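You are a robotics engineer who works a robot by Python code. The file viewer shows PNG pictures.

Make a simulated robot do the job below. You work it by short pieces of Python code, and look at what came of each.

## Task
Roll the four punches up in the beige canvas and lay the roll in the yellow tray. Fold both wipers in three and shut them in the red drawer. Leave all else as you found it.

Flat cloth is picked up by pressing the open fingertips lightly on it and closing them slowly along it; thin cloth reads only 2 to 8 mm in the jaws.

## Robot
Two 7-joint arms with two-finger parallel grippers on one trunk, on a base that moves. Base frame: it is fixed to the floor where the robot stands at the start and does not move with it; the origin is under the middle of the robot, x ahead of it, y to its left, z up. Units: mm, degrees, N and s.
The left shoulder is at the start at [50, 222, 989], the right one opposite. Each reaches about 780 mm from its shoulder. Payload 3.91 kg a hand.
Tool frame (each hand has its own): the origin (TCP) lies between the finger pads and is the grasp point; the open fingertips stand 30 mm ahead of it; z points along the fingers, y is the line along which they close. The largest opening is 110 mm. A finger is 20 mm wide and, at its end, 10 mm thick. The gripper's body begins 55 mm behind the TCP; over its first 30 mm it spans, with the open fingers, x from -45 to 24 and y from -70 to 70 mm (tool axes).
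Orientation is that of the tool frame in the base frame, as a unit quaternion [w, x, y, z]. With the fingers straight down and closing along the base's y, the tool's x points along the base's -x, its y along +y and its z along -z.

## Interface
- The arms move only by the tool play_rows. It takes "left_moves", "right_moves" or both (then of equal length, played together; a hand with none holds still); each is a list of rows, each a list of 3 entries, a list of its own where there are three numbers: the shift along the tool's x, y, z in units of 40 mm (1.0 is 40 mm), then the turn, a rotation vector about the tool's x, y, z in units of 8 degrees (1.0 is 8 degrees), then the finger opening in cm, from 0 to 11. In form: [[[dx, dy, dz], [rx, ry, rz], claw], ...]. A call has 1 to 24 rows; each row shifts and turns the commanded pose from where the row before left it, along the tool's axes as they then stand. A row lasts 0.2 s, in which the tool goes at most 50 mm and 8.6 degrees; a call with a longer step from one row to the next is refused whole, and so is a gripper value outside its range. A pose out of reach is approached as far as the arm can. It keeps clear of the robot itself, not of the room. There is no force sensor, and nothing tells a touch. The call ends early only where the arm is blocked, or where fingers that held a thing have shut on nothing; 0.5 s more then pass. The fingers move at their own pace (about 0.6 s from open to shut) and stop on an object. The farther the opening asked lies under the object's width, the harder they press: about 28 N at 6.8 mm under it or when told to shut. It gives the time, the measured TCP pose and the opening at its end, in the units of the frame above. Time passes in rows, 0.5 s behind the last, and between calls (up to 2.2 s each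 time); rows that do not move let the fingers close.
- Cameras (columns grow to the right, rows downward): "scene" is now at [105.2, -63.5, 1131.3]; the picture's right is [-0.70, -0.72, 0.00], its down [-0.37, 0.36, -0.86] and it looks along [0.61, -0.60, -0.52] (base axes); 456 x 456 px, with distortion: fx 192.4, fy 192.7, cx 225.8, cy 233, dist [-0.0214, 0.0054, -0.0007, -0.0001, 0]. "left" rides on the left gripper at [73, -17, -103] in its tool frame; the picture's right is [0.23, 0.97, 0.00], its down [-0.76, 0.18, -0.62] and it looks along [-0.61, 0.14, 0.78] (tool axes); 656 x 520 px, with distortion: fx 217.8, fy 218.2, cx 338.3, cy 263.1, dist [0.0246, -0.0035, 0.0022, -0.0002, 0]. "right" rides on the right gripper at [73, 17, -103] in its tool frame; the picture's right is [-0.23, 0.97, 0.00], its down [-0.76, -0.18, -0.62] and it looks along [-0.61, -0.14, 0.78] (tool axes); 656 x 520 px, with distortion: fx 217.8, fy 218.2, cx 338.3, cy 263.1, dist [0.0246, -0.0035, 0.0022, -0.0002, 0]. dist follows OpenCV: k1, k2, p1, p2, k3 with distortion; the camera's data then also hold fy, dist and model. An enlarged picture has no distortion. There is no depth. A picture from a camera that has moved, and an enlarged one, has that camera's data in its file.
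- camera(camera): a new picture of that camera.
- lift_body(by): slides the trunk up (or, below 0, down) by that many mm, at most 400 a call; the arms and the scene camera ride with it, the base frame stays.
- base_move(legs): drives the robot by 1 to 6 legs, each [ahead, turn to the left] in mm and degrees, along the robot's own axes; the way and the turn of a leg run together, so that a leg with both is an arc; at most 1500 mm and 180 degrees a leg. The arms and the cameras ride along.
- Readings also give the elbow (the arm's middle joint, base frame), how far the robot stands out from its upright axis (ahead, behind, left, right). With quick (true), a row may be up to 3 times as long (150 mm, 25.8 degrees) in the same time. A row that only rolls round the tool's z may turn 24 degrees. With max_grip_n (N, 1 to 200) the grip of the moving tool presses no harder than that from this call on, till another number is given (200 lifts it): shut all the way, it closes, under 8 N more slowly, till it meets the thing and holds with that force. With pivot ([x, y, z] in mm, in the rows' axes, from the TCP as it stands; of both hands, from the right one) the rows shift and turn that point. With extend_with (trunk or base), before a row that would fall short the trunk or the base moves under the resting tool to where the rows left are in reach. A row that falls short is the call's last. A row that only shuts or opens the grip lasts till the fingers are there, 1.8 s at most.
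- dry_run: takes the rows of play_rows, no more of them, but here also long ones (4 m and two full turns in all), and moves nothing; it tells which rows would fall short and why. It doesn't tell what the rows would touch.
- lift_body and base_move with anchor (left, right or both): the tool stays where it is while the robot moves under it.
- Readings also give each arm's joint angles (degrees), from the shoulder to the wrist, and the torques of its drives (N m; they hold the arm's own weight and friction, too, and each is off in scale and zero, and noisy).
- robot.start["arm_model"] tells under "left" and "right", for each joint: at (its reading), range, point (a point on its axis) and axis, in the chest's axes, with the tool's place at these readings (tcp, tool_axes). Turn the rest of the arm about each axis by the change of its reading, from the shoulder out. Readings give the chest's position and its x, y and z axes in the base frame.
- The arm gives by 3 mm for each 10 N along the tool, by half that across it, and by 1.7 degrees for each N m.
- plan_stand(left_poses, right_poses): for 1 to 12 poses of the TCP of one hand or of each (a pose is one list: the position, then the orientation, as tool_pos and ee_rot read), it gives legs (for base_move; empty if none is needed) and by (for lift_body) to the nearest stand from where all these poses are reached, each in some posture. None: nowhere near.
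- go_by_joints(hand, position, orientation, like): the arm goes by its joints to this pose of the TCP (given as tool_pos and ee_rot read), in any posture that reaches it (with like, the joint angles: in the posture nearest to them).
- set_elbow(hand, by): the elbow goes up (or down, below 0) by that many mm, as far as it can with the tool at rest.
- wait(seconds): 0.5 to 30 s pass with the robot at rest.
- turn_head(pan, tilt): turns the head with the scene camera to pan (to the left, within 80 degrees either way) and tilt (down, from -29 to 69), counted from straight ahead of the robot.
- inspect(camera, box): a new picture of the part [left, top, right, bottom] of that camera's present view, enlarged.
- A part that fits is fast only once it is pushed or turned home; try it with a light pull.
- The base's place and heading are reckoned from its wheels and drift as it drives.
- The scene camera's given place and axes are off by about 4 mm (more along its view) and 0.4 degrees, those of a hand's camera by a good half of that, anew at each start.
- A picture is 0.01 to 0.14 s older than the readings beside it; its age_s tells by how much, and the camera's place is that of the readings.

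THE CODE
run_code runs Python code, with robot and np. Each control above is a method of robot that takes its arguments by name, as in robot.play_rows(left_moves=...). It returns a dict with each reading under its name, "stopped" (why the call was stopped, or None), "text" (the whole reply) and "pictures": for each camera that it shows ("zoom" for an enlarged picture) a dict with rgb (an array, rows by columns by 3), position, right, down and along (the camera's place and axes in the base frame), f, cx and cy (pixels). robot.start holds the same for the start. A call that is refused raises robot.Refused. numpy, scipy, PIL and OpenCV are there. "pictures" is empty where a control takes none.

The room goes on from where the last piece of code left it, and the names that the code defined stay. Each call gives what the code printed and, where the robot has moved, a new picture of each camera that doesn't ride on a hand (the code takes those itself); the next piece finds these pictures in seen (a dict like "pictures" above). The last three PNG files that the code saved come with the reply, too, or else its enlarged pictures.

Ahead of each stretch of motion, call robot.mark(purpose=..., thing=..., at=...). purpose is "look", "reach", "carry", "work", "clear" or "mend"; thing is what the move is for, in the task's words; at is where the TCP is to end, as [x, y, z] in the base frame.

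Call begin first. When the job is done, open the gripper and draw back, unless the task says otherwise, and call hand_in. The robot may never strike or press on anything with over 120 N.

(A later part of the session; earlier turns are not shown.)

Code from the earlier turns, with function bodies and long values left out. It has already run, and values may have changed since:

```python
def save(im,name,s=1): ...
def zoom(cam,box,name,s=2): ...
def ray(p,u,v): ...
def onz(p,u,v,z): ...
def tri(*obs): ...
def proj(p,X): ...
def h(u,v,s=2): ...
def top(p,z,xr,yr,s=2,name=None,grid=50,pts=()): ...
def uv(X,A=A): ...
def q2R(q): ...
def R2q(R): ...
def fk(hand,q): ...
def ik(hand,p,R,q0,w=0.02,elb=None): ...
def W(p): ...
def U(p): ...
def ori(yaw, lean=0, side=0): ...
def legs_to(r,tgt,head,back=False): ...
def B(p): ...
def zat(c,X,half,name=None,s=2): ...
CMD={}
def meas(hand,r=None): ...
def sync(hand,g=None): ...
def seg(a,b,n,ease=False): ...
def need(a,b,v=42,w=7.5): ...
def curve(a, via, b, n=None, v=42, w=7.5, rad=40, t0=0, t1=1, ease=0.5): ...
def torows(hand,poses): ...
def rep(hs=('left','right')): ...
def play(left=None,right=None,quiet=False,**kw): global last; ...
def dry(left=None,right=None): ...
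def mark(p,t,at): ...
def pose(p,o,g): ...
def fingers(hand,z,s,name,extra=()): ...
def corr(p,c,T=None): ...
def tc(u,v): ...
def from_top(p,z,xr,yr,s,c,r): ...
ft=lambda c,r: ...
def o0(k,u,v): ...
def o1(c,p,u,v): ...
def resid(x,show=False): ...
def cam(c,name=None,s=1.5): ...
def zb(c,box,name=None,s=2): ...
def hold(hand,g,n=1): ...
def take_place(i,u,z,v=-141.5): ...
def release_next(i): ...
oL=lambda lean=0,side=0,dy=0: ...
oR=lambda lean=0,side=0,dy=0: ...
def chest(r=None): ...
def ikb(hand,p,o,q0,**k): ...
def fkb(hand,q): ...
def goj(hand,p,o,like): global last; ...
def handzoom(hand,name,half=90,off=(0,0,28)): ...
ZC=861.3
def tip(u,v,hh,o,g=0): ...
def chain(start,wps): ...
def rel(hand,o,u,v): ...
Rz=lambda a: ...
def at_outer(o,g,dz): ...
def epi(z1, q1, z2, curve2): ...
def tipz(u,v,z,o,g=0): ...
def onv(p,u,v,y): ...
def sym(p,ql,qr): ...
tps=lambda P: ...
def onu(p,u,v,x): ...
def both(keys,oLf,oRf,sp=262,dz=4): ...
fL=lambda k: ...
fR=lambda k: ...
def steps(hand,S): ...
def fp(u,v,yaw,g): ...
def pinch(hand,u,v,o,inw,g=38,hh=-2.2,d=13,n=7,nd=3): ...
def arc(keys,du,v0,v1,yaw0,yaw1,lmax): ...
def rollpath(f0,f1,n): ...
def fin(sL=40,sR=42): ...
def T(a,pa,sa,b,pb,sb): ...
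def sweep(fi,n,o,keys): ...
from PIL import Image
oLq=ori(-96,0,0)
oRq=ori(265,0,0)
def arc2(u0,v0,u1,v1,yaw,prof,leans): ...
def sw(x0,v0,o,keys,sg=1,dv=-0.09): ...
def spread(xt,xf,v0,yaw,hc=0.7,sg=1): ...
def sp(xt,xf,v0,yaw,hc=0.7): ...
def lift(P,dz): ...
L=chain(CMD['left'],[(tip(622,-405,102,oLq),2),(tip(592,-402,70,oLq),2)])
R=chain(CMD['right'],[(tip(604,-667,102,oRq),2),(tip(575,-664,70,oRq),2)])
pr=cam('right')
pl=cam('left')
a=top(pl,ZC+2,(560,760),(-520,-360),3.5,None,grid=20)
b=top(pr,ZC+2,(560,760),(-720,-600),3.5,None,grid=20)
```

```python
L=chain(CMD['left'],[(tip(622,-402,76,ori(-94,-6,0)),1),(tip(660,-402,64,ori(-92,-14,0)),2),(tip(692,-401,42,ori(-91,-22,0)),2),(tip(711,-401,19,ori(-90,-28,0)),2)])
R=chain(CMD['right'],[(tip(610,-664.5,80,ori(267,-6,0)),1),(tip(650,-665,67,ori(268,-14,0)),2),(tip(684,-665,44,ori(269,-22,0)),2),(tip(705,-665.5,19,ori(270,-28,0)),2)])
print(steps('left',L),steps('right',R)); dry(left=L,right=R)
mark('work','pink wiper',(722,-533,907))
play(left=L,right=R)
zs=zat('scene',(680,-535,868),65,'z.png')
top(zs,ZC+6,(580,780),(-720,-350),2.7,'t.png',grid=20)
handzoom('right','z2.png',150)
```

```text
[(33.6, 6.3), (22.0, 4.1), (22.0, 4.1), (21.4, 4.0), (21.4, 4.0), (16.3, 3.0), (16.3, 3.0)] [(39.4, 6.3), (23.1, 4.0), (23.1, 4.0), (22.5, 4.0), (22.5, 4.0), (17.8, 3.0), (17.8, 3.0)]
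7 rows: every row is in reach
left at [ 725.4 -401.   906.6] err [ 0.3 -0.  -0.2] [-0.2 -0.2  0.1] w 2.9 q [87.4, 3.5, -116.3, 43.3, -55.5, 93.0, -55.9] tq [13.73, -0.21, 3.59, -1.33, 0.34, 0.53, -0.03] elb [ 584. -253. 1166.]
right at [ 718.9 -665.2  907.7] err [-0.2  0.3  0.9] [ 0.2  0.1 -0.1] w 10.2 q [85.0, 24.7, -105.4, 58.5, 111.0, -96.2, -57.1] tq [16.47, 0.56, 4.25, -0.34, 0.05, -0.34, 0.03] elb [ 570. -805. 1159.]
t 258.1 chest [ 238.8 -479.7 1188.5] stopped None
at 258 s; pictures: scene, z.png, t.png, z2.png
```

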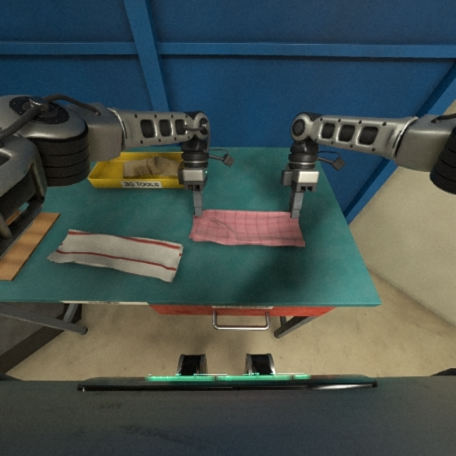

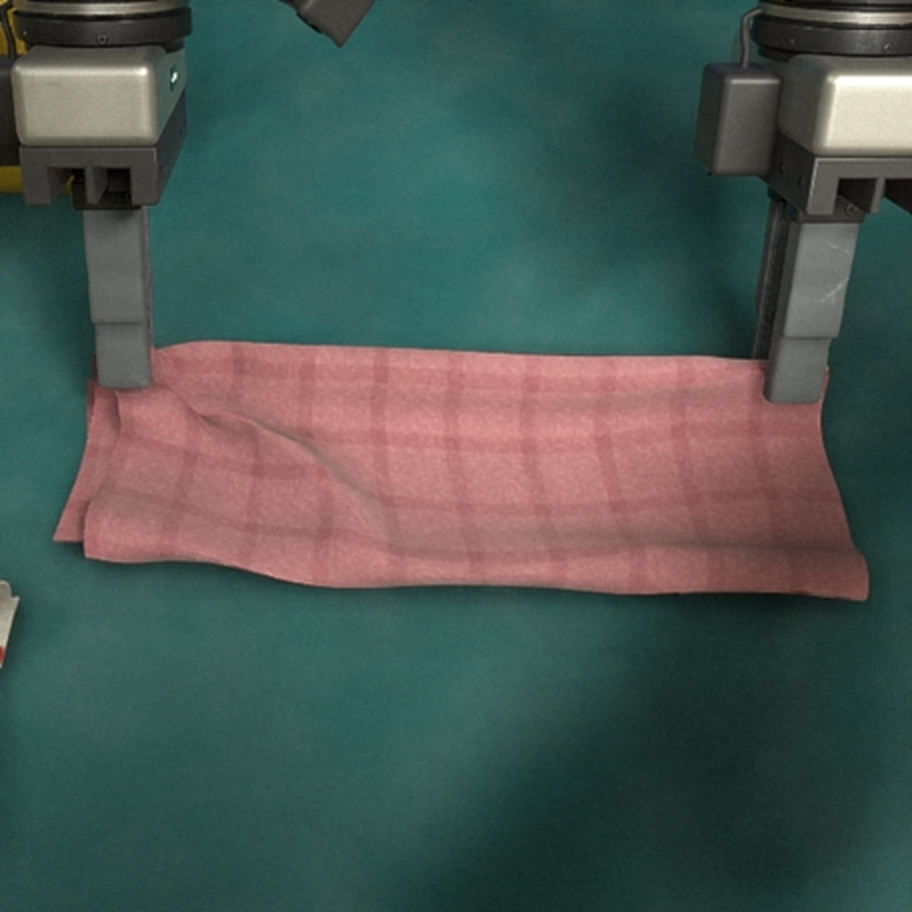

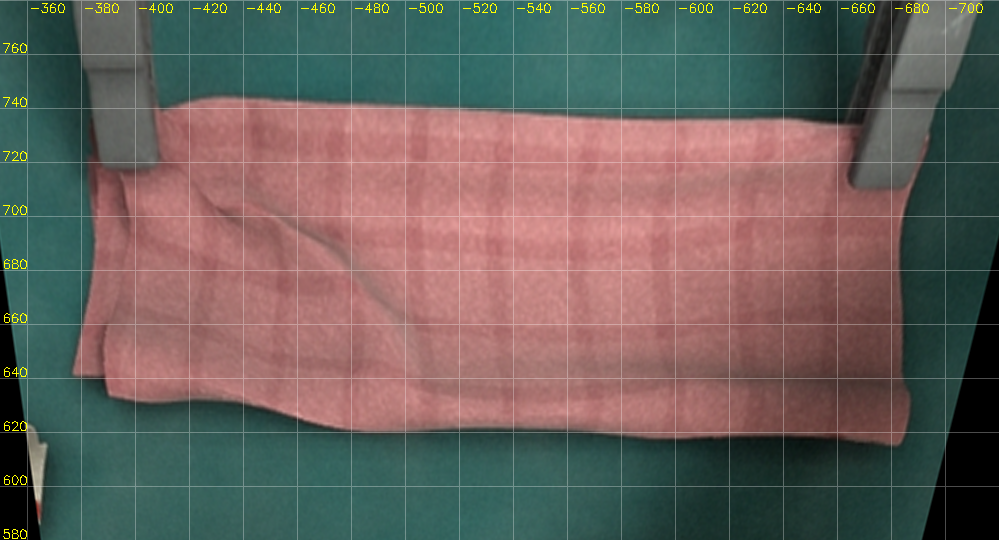

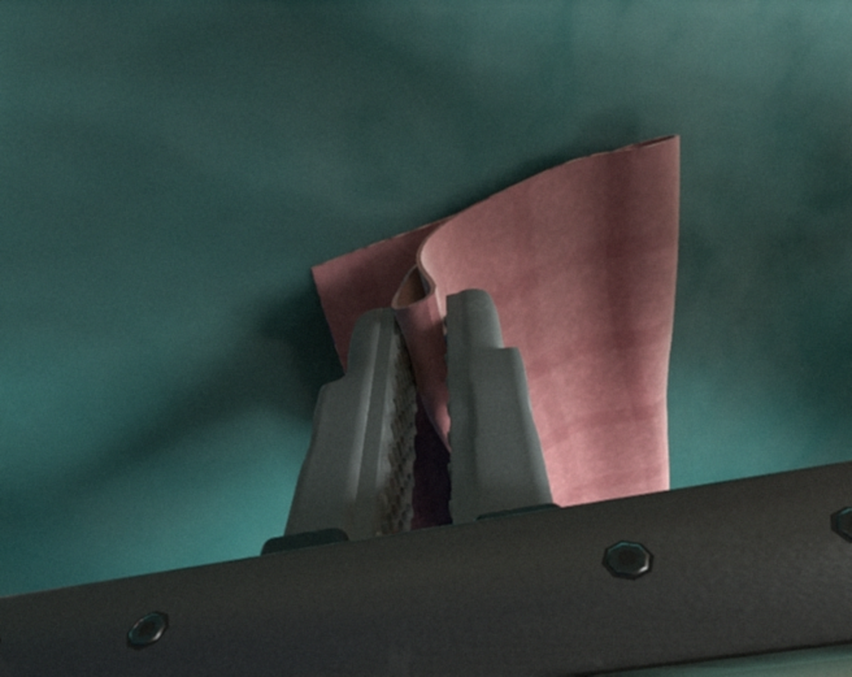

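```python
L=chain(CMD['left'],[(tip(715,-400,14,ori(-90,-24,0)),1),(tip(717,-400,14,ori(-90,-22,0),22),1),(tip(732,-400,13,ori(-90,-15,0),24),1),(tip(746,-400,16,ori(-90,-9,0),24),1),(tip(748,-400,55,ori(-90,-4,0),28),1),(tip(715,-400,85,ori(-90,0,0),34),1)])
R=chain(CMD['right'],[(tip(710,-665.5,14,ori(270,-24,0)),1),(tip(712,-665.5,14,ori(270,-22,0),28),1),(tip(728,-665.5,13,ori(270,-15,0),28),1),(tip(744,-665.5,16,ori(270,-9,0),28),1),(tip(746,-665.5,55,ori(270,-4,0),30),1),(tip(713,-665.5,85,ori(270,0,0),34),1)])
print(steps('left',L),steps('right',R)); dry(left=L,right=R)
mark('clear','pink wiper',(714,-533,976))
play(left=L,right=R)
zs=zat('scene',(680,-535,868),65,'z.png')
top(zs,ZC+6,(580,780),(-720,-350),2.7,'t.png',grid=20)
handzoom('right','z2.png',190)
```

```text
[(4.7, 4.0), (1.1, 2.0), (11.5, 7.0), (11.5, 6.0), (39.3, 5.0), (46.2, 4.0)] [(5.1, 4.0), (1.1, 2.0), (12.5, 7.0), (13.4, 6.0), (39.3, 5.0), (46.2, 4.0)]
6 rows: every row is in reach
left at [ 714.4 -400.   975.9] err [-0.6  0.  -0.4] [ 0.1 -0.2  0.1] w 34.3 q [108.8, 17.8, -121.2, 87.3, -69.5, 67.0, -30.3] tq [11.76, -0.02, 5.05, -1.63, 0.13, 0.12, 0.0] elb [ 562. -179. 1272.]
right at [ 712.6 -666.2  977.4] err [-0.4 -0.7  1.1] [0.2 0.1 0.1] w 34.2 q [99.5, 41.5, -107.0, 95.5, 96.4, -78.5, -37.1] tq [13.13, -1.44, 5.71, -0.94, 0.08, -0.05, -0.04] elb [ 527. -882. 1221.]
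t 260.1 chest [ 238.8 -479.7 1188.3] stopped None
at 260 s; pictures: scene, z.png, t.png, z2.png
```

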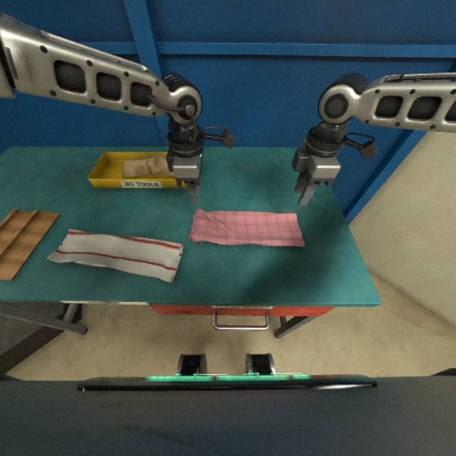

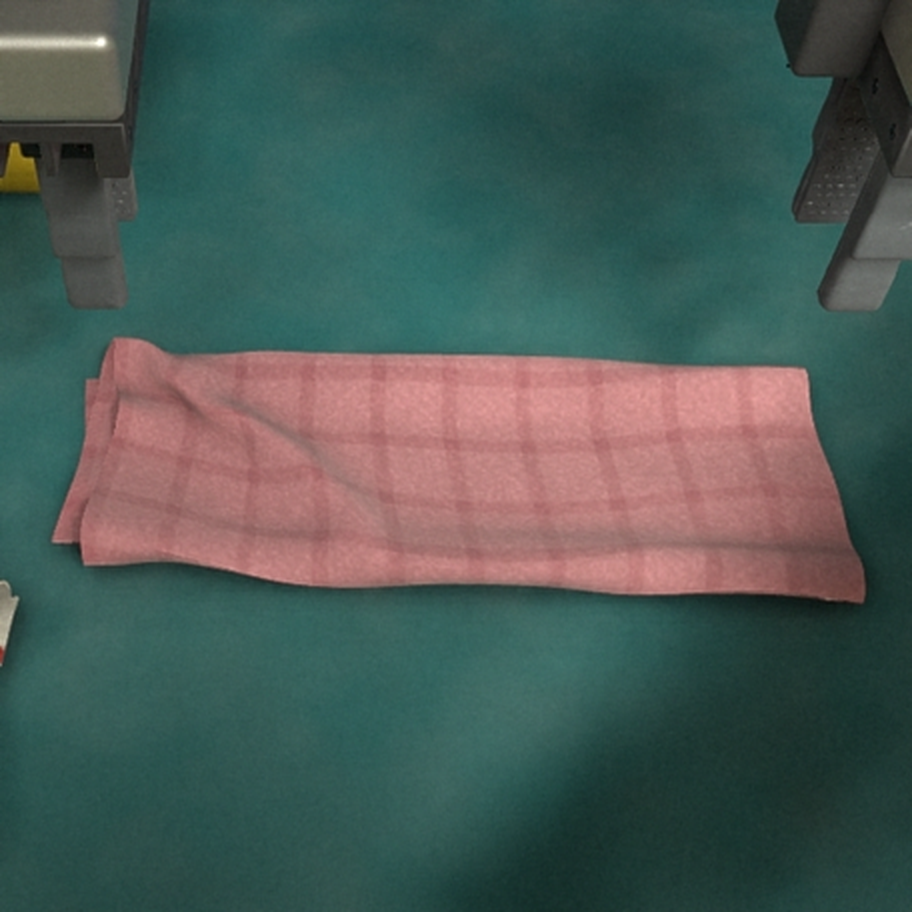

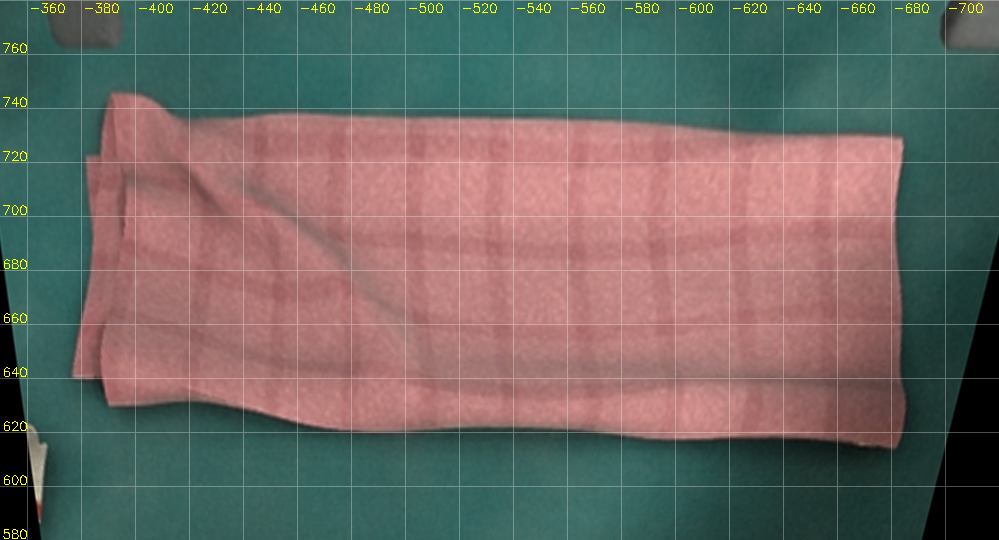

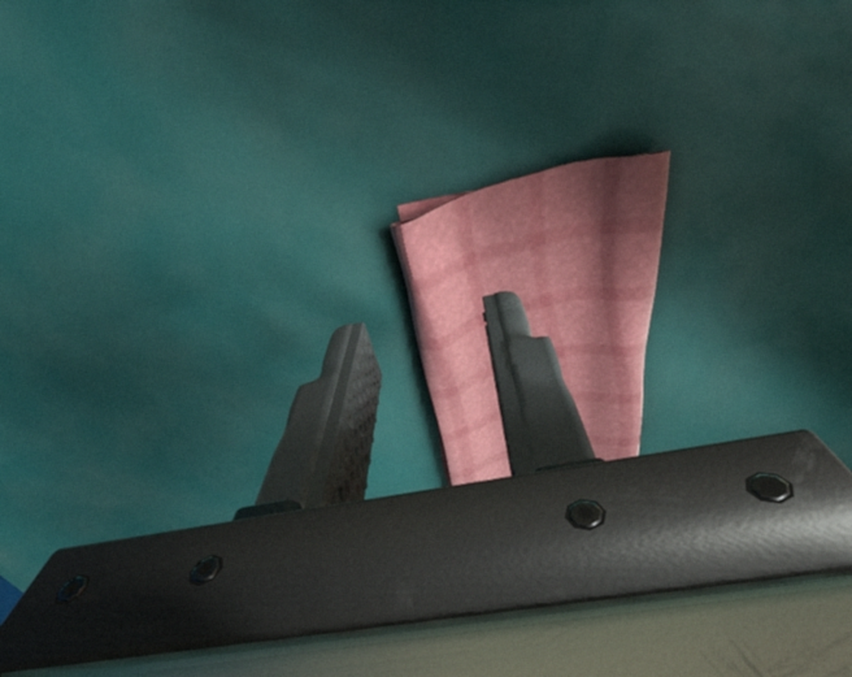

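```python
hL=zat('left',(685,-400,870),80,'z1.png',s=1.3)
sH=zat('scene',(455,-520,770),60,'z2.png'); sH0=sH
def M(o):
    try: return o.as_matrix()
    except Exception: return np.array(o)
print(np.round(M(ori(270,28,-35)),3))
import builtins
def drytxt(left=None,right=None):
    import io,contextlib
    b=io.StringIO()
    with contextlib.redirect_stdout(b): dry(left=left,right=right)
    return b.getvalue().strip()
for (uc,vc,D,sd) in [(70,-480,250,-35),(70,-420,260,-35),(70,-420,260,-15),(40,-480,230,-35)]:
    du=239-uc; dv=-480-vc
    P=[tipz(520+du-100,-600+dv,900,ori(270,10,-10),34),tipz(446+du-15,-570+dv-10,775,ori(270,28,sd),34),tipz(446+du,-570+dv,744,ori(270,28,sd),34)]+[tipz(446+du-d,-570+dv,744,ori(270,28-6*d/D,sd),34) for d in np.linspace(0,D,9)[1:]]
    q=np.array([99.5, 41.5, -107.0, 95.5, 96.4, -78.5, -37.1]); out=[]
    for p in P:
        r=ikb('right',p[0],p[1],q); q=r[0]; out.append(r)
    print((uc,vc,D,sd),drytxt(right=P)); print('   ',out[2][0],out[-1])
```

```text
[[-0.    -0.883  0.469]
 [-0.819  0.269  0.506]
 [-0.574 -0.385 -0.723]]
(70, -480, 250, -35) 11 rows: right hand would fall short: row 9, 10, 11 (row 9: the arm would meet the robot's body; short by 21.0 mm and 1.0 degrees; no clear posture reaches the last pose from here; it does with the base -100.0 mm ahead and 0.0 to the left; with extend_with the robot looks for a place from which the rows are in reach)
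    [ 41.7  51.9 -94.9 112.    4.8 -29.8  19.6] (array([  6.5,  60.6, -99.2, 131.4, -39.2, -44.3,  34. ]), 0.0, array([  65., -472., -163.]))
(70, -420, 260, -35) 11 rows: right hand would fall short: row 9, 10, 11 (row 9: the arm would meet the robot's body; short by 5.0 mm and 0.0 degrees; no clear posture reaches the last pose from here; it does with the base -100.0 mm ahead and 0.0 to the left; with extend_with the robot looks for a place from which the rows are in reach)
    [ 38.2  61.3 -90.7 111.6  10.1 -20.4  11.8] (array([ -8.7,  72.7, -84.9, 130.5, -51.3, -32.2,  43.5]), 0.0, array([  36., -500., -107.]))
(70, -420, 260, -15) 11 rows: right hand would fall short: row 9, 10, 11 (row 9: the arm would meet the robot's body; short by 28.0 mm and 1.0 degrees; no clear posture reaches the last pose from here; it does with the base -100.0 mm ahead and 0.0 to the left; with extend_with the robot looks for a place from which the rows are in reach)
    [  56.9   52.5 -109.4  117.3   12.2  -48.6   13.9] (array([  26.2,   57.8, -123.4,  137.7,  -30. ,  -71.5,   29. ]), 0.0, array([ 116., -465., -160.]))
(40, -480, 230, -35) 11 rows: right hand would fall short: row 11 (row 11: the arm would meet the robot's body; short by 31.0 mm and 1.0 degrees; no clear posture reaches the last pose from here; it does with the base -100.0 mm ahead and 0.0 to the left; it does with the tool turned by [2.0, 24.0, 17.0] degrees about the base axes; with extend_with the robot looks for a place from which the rows are in reach)
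    [ 43.4  49.8 -92.6 107.2  13.4 -27.5  12.5] (array([ 10.7,  60.7, -92.4, 130.7, -25.3, -39.9,  26.6]), 0.0, array([  79., -472., -160.]))
at 260 s; pictures: scene, z1.png, z2.png
```

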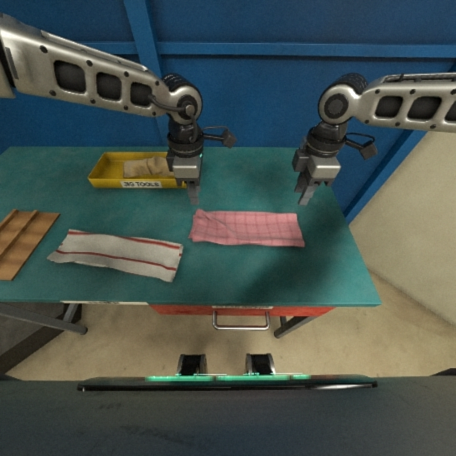

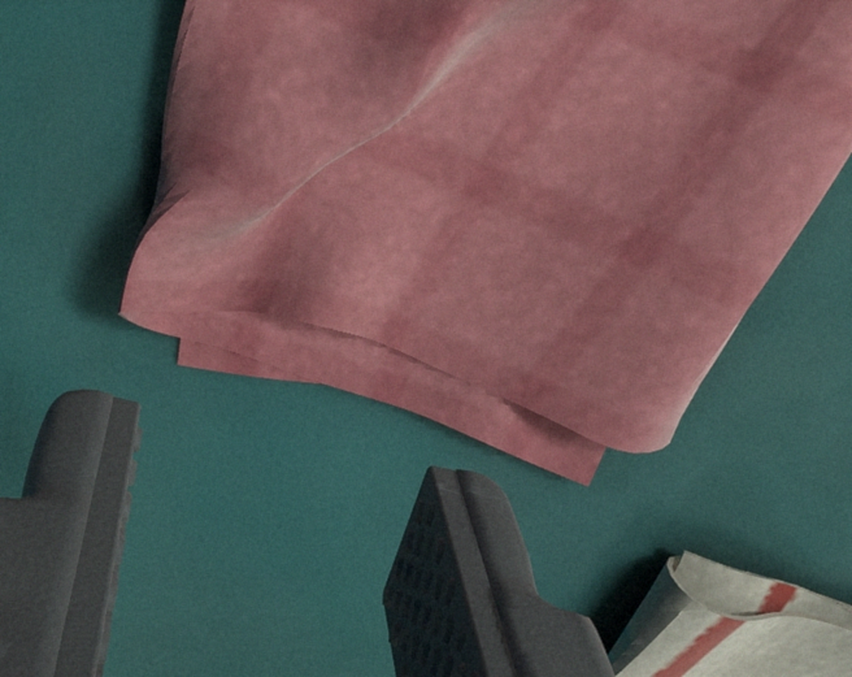

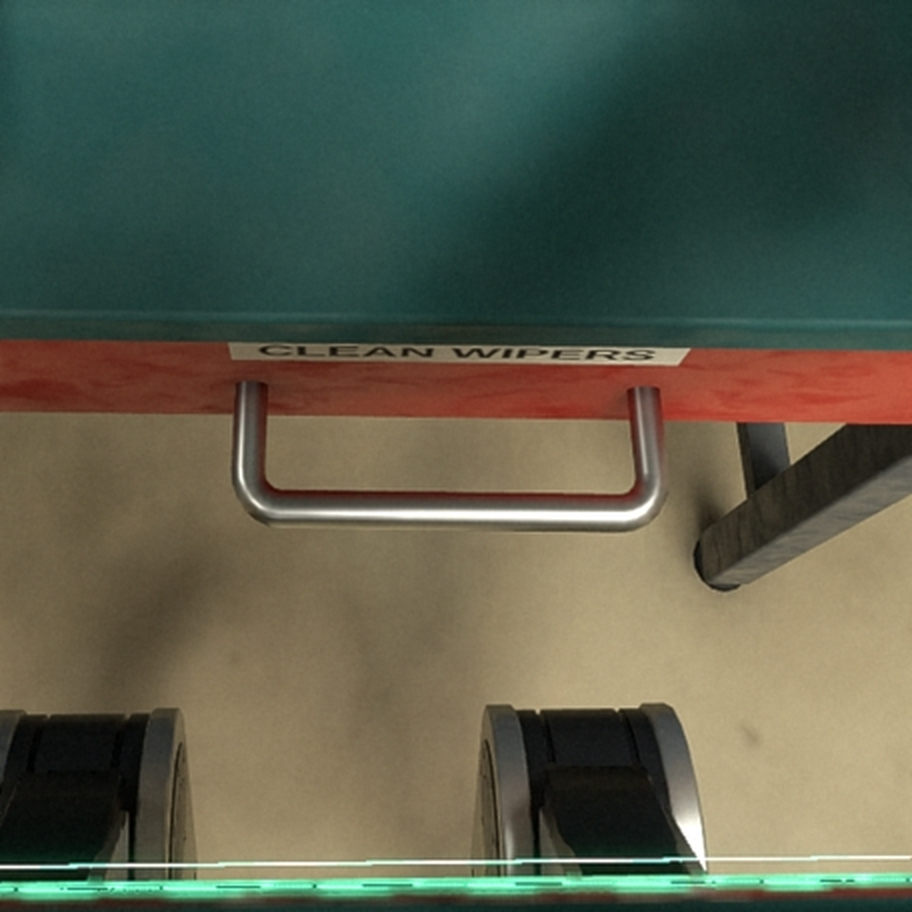

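```python
def test(uc,vc,D,vg,l1,s0,s1,dz=0,yaw=270):
    du=239-uc; dv=-480-vc
    P=[tipz(420+du,-600+dv,900+dz,ori(yaw,10,-10),34),tipz(446+du-15,vg+dv,775+dz,ori(yaw,28,s0),34),tipz(446+du,vg+dv,744+dz,ori(yaw,28,s0),34)]
    ds=np.linspace(0,D,15)[1:]
    P+=[tipz(446+du-d,vg+dv,744+dz,ori(yaw,28+(l1-28)*min(1,d/150),s0+(s1-s0)*d/D),34) for d in ds]
    t=drytxt(right=P)
    import re
    m=re.search(r'\(row (\d+): ([^;]*); short by ([\d.]+)',t)
    if m: k=int(m.group(1))-4; print((uc,vc,vg,l1,s0,s1,dz),'first short at d=%.0f'%ds[k],m.group(2),m.group(3))
    else: print((uc,vc,vg,l1,s0,s1,dz),t[:80])
for a in [(40,-480,280,-565,10,0,0),(40,-480,280,-565,10,-10,-10),(40,-480,280,-520,10,0,0),(40,-480,280,-565,8,-20,-20),(40,-440,280,-565,10,-10,-10),(40,-480,280,-565,10,0,0,80)]:
    test(*a)
```

```text
(40, -480, -565, 10, 0, 0, 0) first short at d=240 the arm would meet the robot's body 15.0
(40, -480, -565, 10, -10, -10, 0) first short at d=240 the arm would meet the robot's body 16.0
(40, -480, -520, 10, 0, 0, 0) first short at d=240 the arm would meet the robot's body 15.0
(40, -480, -565, 8, -20, -20, 0) first short at d=240 the arm would meet the robot's body 11.0
(40, -440, -565, 10, -10, -10, 0) first short at d=240 the arm would meet the robot's body 16.0
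(40, -480, -565, 10, 0, 0, 80) first short at d=240 the arm would meet the robot's body 15.0
at 260 s; pictures: scene
```

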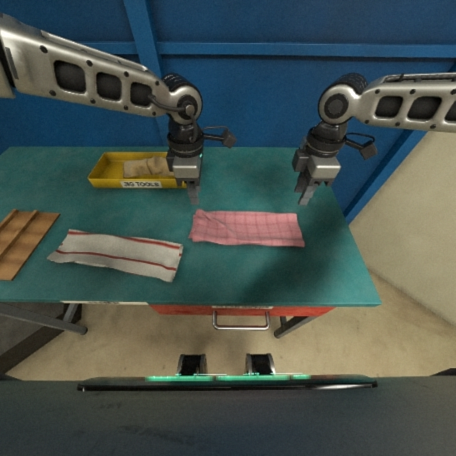

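```python
mark('reach','red drawer',(504,-668,977))
last=robot.base_move(legs=[[-209,0]])
print(last['stopped'],last['robot x, y, heading'])
sync('left'); sync('right'); rep()
ps=cam('scene','s.png')
sH=zat('scene',(455,-520,770),60,'z2.png')
hR=zat('right',(450,-560,760),90,'z1.png',s=1.5)
```

```text
None [-15.7, -482.3, -4.9]
left at [ 504.9 -403.5  975.8] err [0. 0. 0.] [0. 0. 0.] w 34.3 q [108.8, 17.8, -121.2, 87.2, -69.4, 67.1, -30.4] tq [12.16, 0.46, 4.98, -1.42, 0.06, 0.03, 0.01] elb [ 353. -182. 1271.]
right at [ 502.3 -669.5  977.2] err [0. 0. 0.] [0. 0. 0.] w 34.2 q [99.4, 41.4, -107.0, 95.4, 96.5, -78.6, -37.1] tq [13.53, -1.19, 5.61, -0.68, 0.03, 0.02, 0.01] elb [ 316. -884. 1221.]
t 262.0 chest [  29.1 -481.4 1188.3] stopped None
at 262 s; pictures: scene, s.png, z2.png, z1.png
```

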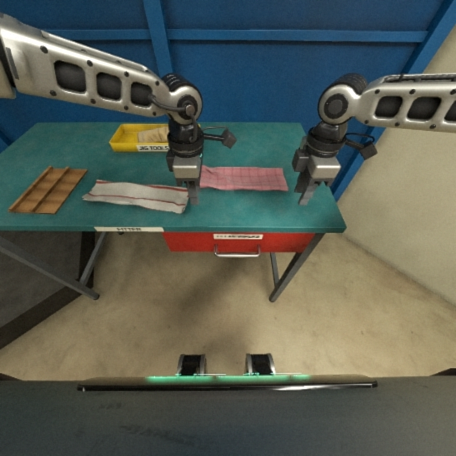

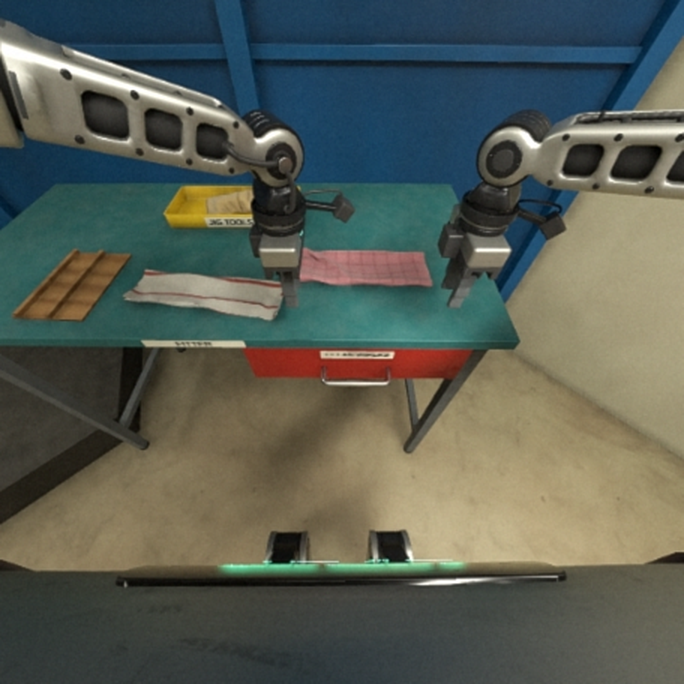

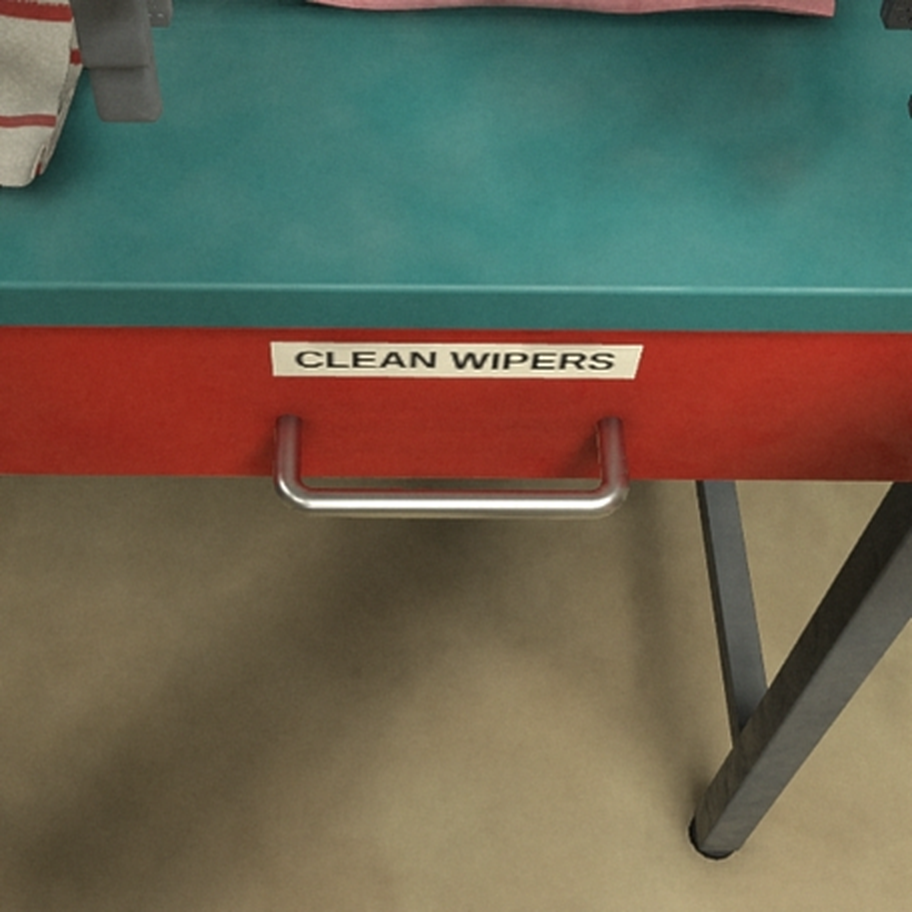

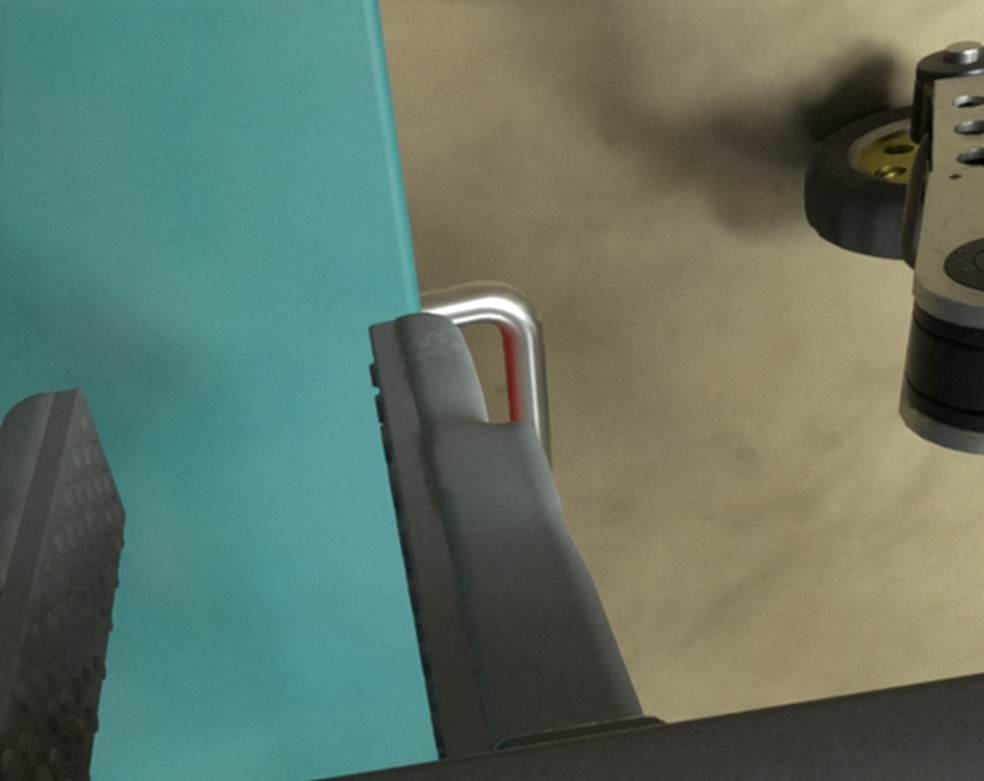

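```python
print('corner L', T(sH,(293,496),2,hR,(516,309),1.5), T(sH,(293,496),2,sH0,(256,500),2))
print('corner R', T(sH,(609,498),2,sH0,(643,505),2))
for z in (745,750,755,760,765):
    print(z,np.round(onz(sH,*h(400,502),z),1),np.round(onz(hR,*h(532,400,1.5),z),1),np.round(onz(sH0,*h(400,509),z),1),'| post root',np.round(onz(sH,*h(288,424),z),1),np.round(onz(sH,*h(611,427),z),1))
print('edge',np.round(onz(sH,*h(450,286),860),1),np.round(onz(hR,*h(395,150,1.5),860),1))
for u in (474,478,482): print(u,np.round(onu(sH,*h(450,329),u),1),np.round(onu(sH,*h(200,475),u),1))
print(np.linalg.norm(onz(sH,*h(277,450),755)-onz(sH,*h(301,450),755)))
```

```text
corner L (array([ 453.5, -489.7,  670.7]), [53.3, 53.3]) (array([ 442.4, -451.3,  757. ]), [0.4, 0.4])
corner R (array([ 441.2, -583.7,  757.3]), [0.1, 0.1])
745 [ 446.1 -496.3  745. ] [ 436.6 -545.5  745. ] [ 441.6 -501.3  745. ] | post root [ 485.3 -447.1  745. ] [ 483.7 -590.6  745. ]
750 [ 443.3 -496.1  750. ] [ 437.4 -548.4  750. ] [ 440.9 -501.1  750. ] | post root [ 482.3 -447.4  750. ] [ 480.6 -589.6  750. ]
755 [ 440.6 -496.   755. ] [ 438.1 -551.3  755. ] [ 440.1 -500.9  755. ] | post root [ 479.2 -447.7  755. ] [ 477.6 -588.6  755. ]
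760 [ 437.9 -495.9  760. ] [ 438.8 -554.2  760. ] [ 439.3 -500.7  760. ] | post root [ 476.1 -448.   760. ] [ 474.5 -587.6  760. ]
765 [ 435.2 -495.7  765. ] [ 439.5 -557.2  765. ] [ 438.5 -500.4  765. ] | post root [ 473.  -448.3  765. ] [ 471.4 -586.6  765. ]
edge [ 475.3 -513.2  860. ] [ 472.7 -668.6  860. ]
474 [ 474. -514.  834.] [ 474. -406.  719.]
478 [ 478. -515.  828.] [ 478. -405.  712.]
482 [ 482. -515.  823.] [ 482. -404.  705.]
10.357205027979896
at 262 s; pictures: none, as the robot has not moved
```

```python
BAR=np.array([439.,758.])
def hb(d,lean,depth=14,g=0,v=-535,yaw=270):
    a=np.radians(lean)
    return tipz(BAR[0]-d+depth*np.sin(a),v,BAR[1]-depth*np.cos(a),ori(yaw,lean,0),g)
R=curve(CMD['right'],[tipz(410,-590,915,ori(270,12,0),32)],hb(0,24,-32,32),n=8)
print([np.round(tps(p)).tolist() for p in R]); print(steps('right',R)); print(drytxt(right=R))
```

```text
Traceback (most recent call last):
  File "code159", line 5, in <module>
    R=curve(CMD['right'],[tipz(410,-590,915,ori(270,12,0),32)],hb(0,24,-32,32),n=8)
  File "code15", line 19, in curve
    P=[np.asarray(a[0],float)]+[np.asarray(x,float) for x in via]+[np.asarray(b[0],float)]
                                ~~~~~~~~~~^^^^^^^^^
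ValueError: setting an array element with a sequence. The requested array has an inhomogeneous shape after 1 dimensions. The detected shape was (3,) + inhomogeneous part.
at 262 s; pictures: none, as the robot has not moved
```

```python
R=curve(CMD['right'],[tipz(415,-590,915,ori(270,12,0),32)[0]],hb(0,24,-32,32),n=8)
print([np.round(tps(p)).tolist() for p in R]); print(steps('right',R)); print([round(p[2]) for p in R]); print(drytxt(right=R))
```

```text
[[487.0, -656.0, 942.0], [466.0, -636.0, 934.0], [440.0, -613.0, 924.0], [420.0, -588.0, 903.0], [419.0, -570.0, 869.0], [422.0, -556.0, 835.0], [424.0, -544.0, 807.0], [426.0, -535.0, 787.0]]
[(21.9, 2.0), (31.0, 2.9), (37.1, 3.4), (39.4, 3.7), (39.8, 3.7), (37.1, 3.4), (31.0, 2.9), (21.9, 2.0)]
[34, 34, 33, 33, 33, 32, 32, 32]
8 rows: every row is in reach
at 262 s; pictures: scene
```

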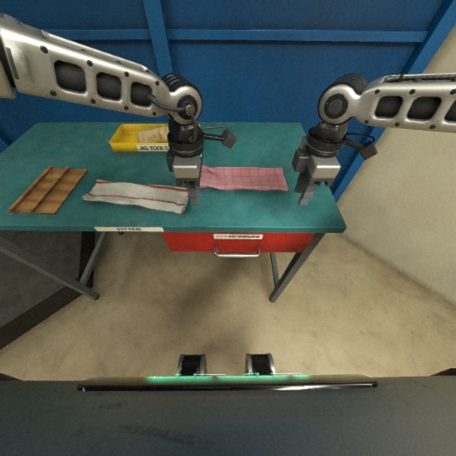

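```python
mark('reach','red drawer',(432,-535,773))
play(right=R)
hR=zat('right',(445,-525,760),110,'z1.png',s=1.5)
sH=zat('scene',(445,-525,790),50,'z2.png')
for z in (750,758,766): print(z,np.round(np.array(proj(hR,[439,-490,z]))*1.5))
```

```text
right at [ 413.9 -534.7  814.4] err [ 0.1  0.3 -0.2] [-0.2  0.1 -0. ] w 31.3 q [79.0, 20.3, -119.7, 110.6, 41.2, -69.7, 19.4] tq [11.75, -0.17, 4.57, 1.9, -0.38, -0.07, 0.03] elb [ 359. -788. 1124.]
t 264.1 chest [  28.7 -481.5 1187.8] stopped None
750 [575. 512.]
758 [561. 534.]
766 [546. 558.]
at 264 s; pictures: scene, z1.png, z2.png
```

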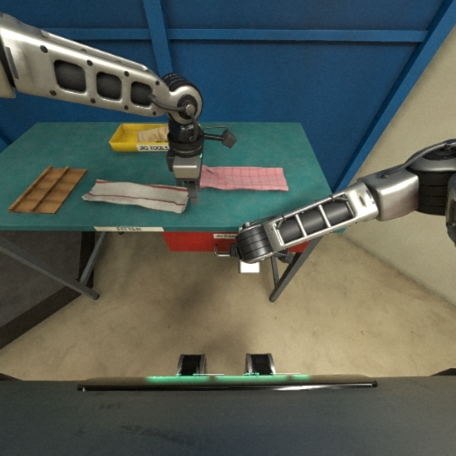

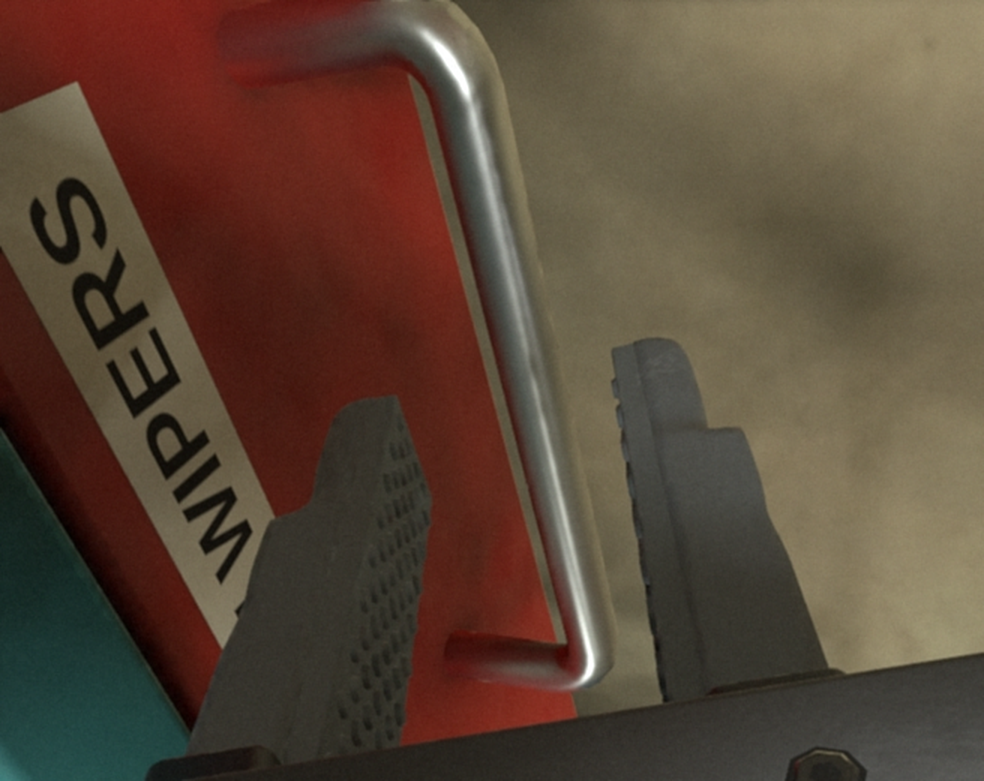

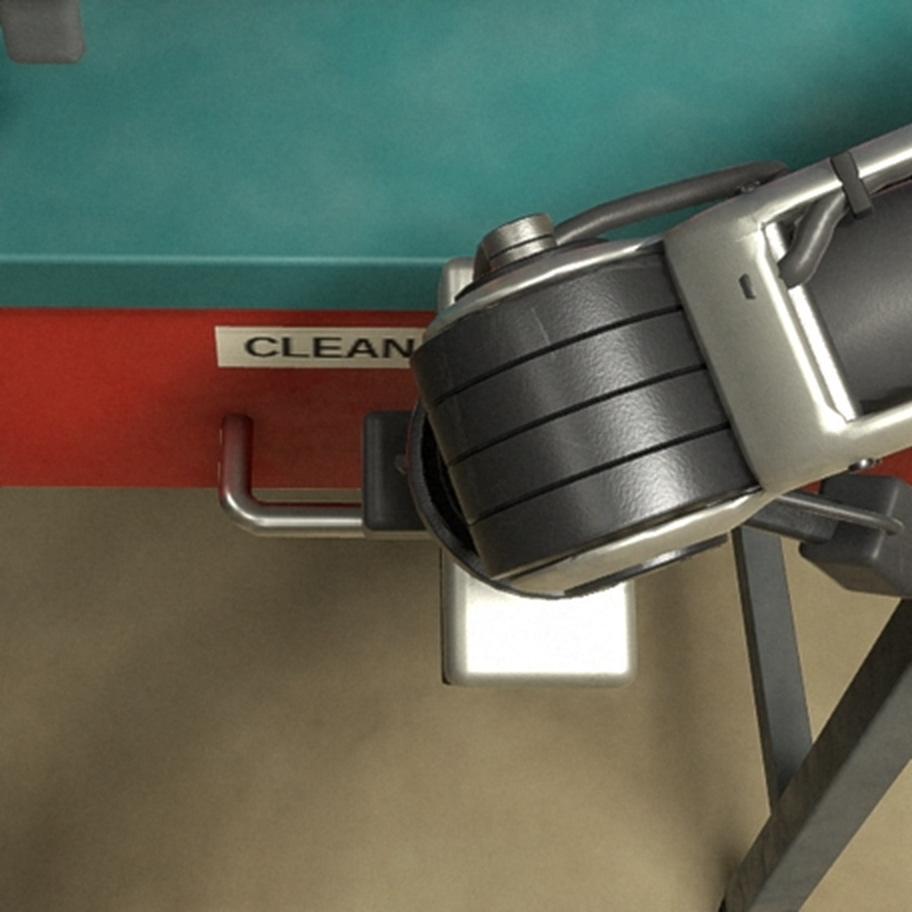

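```python
BAR=np.array([438.2,758.])
R=chain(CMD['right'],[(hb(0,24,0,32),2),(hb(0,24,14,30),1)])+[hb(0,24,14,0)]
play(right=R)
mark('work','red drawer',(205,-535,774))
play(right=[hb(5,24),hb(10,24)])
hR=zat('right',(445,-525,760),110,'z1.png',s=1.3)
```

```text
right at [ 432.  -535.   773.2] err [0.3 0.  0.6] [-0.2  0.  -0.1] w 11.6 q [75.1, 18.0, -122.0, 101.2, 38.8, -63.7, 18.0] tq [10.71, -0.72, 4.05, 2.14, 0.03, -0.05, -0.03] elb [ 357. -776. 1104.]
t 265.6 chest [  28.9 -481.4 1188.4] stopped None
right at [ 422.9 -534.8  773.1] err [1.2 0.2 0.5] [-0.2 -0.1 -0.2] w 11.7 q [74.5, 18.1, -122.1, 102.8, 37.4, -65.0, 19.5] tq [9.51, -0.37, 3.18, 2.76, 0.23, 0.0, -0.02] elb [ 356. -777. 1101.]
t 266.4 chest [  28.6 -481.5 1188.4] stopped None
at 266 s; pictures: scene, z1.png
```

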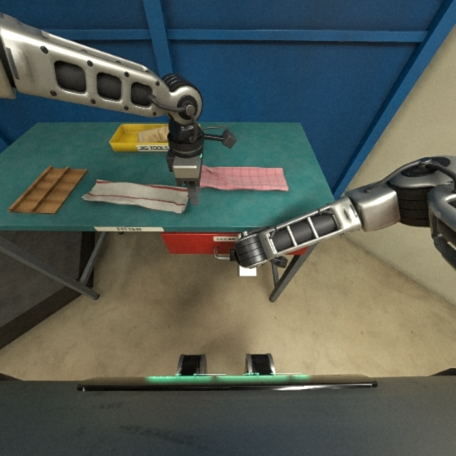

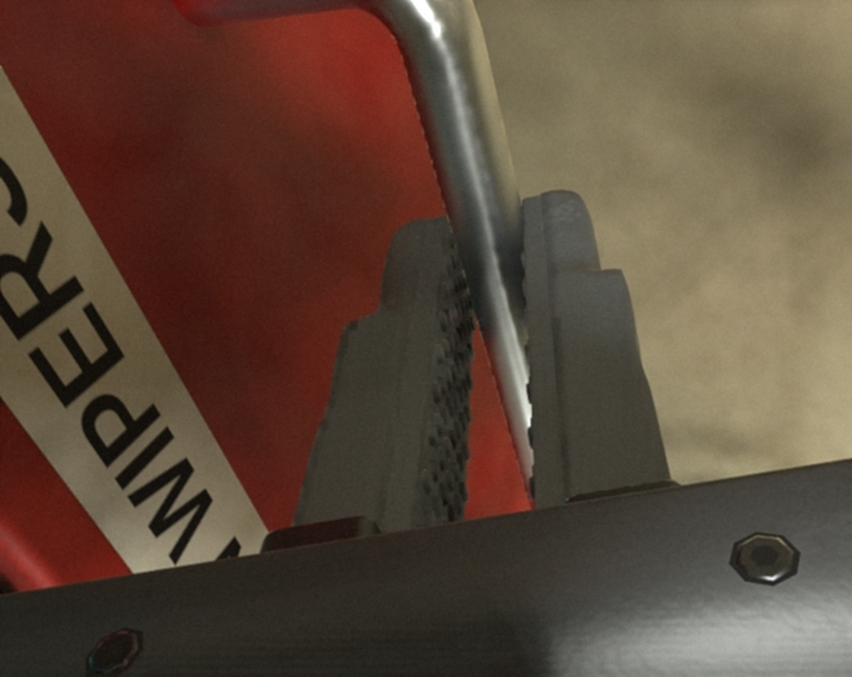

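```python
def pull(ds): return [hb(d,24-14*min(1,max(0,(d-40)/120)),v=-535+0.008*d) for d in ds]
R=pull([25,50,80,110,140,165,185])
print(drytxt(right=R+pull([205,220,230])))
play(right=R)
ps=cam('scene','s.png'); cam('left','l.png'); cam('right','r.png');
```

```text
10 rows: every row is in reach
right at [ 250.2 -533.3  775.1] err [-0.3  0.2  1.3] [ 0.1 -0.6 -0.1] w 11.7 q [66.0, 17.2, -124.1, 123.2, 36.9, -78.1, 33.2] tq [6.95, -0.87, 2.41, 3.82, 0.72, 0.59, -0.11] elb [ 341. -774. 1062.]
t 268.3 chest [  28.9 -481.4 1189.3] stopped None
at 268 s; pictures: scene, s.png, l.png, r.png
```

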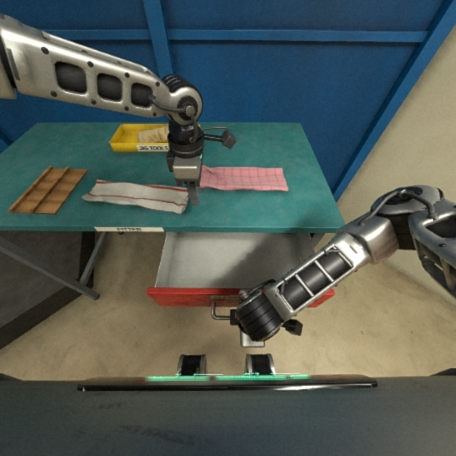

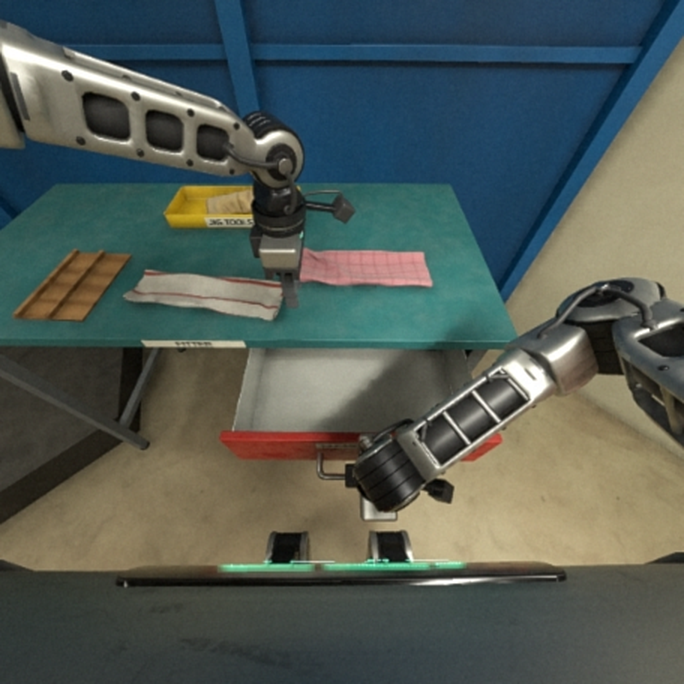

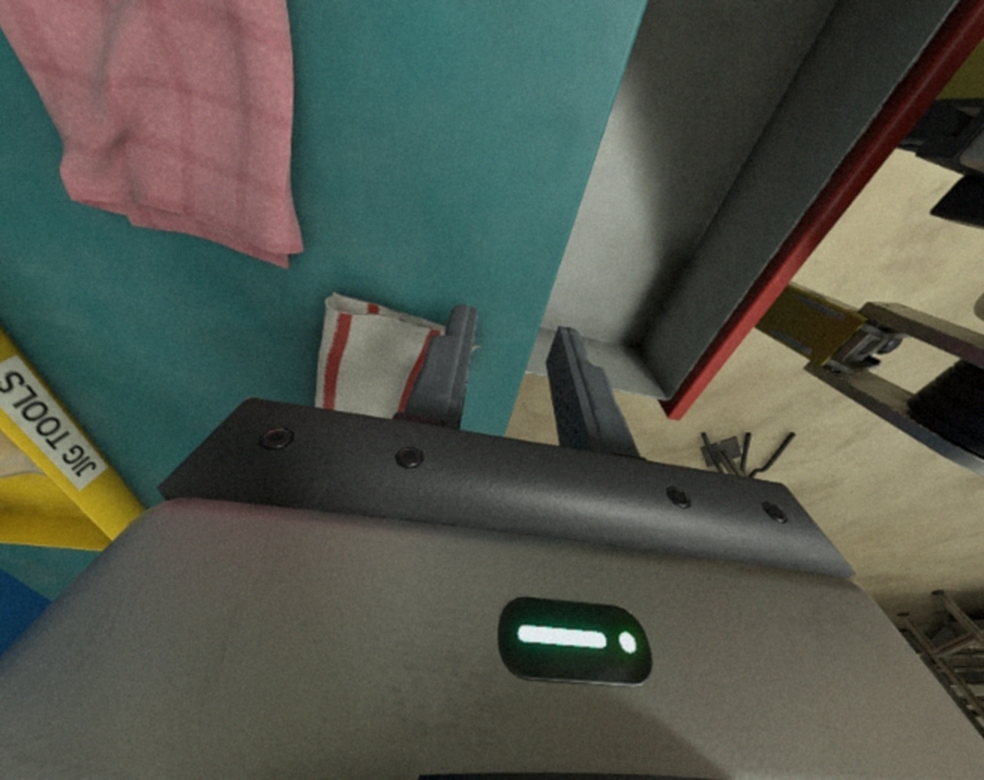

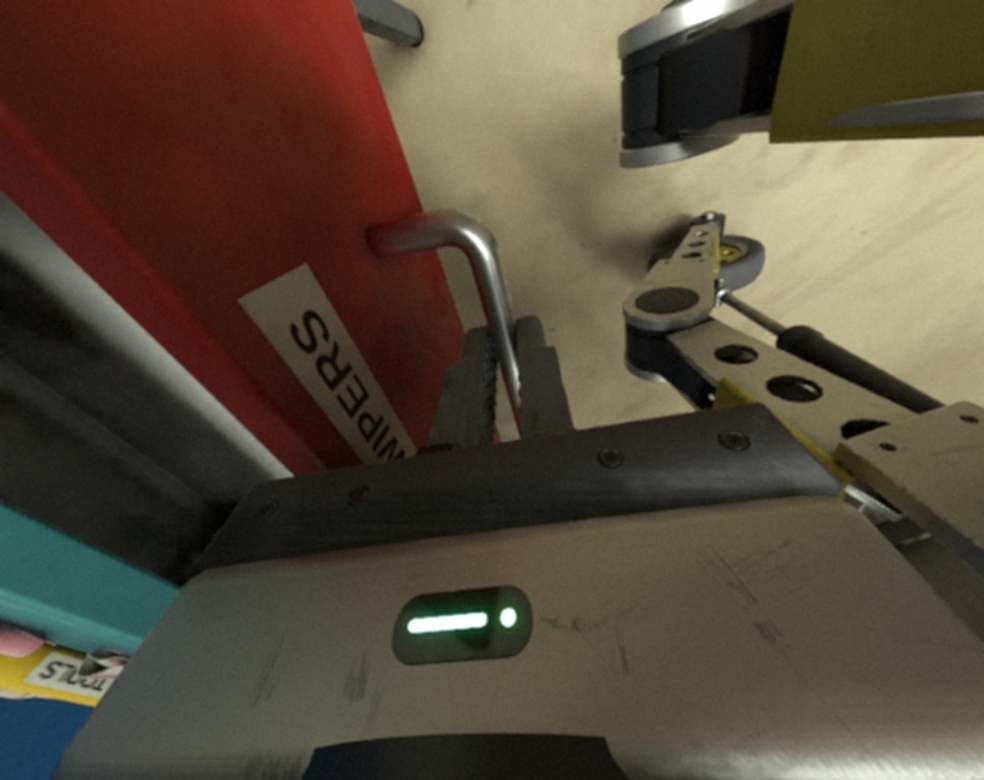

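```python
play(right=pull([203,218,230]))
sD=zat('scene',(370,-420,760),65,'z1.png')
hD=zat('left',(340,-360,740),110,'z2.png',s=1.5)
```

```text
right at [ 205.2 -532.9  775. ] err [-0.2  0.3  1.2] [ 0.1 -0.5 -0.2] w 11.7 q [62.0, 14.1, -126.8, 126.9, 32.6, -83.7, 40.2] tq [6.13, -0.95, 2.16, 3.67, 0.63, 0.61, -0.07] elb [ 333. -759. 1041.]
t 269.3 chest [  28.6 -481.4 1188.8] stopped None
at 269 s; pictures: scene, z1.png, z2.png
```

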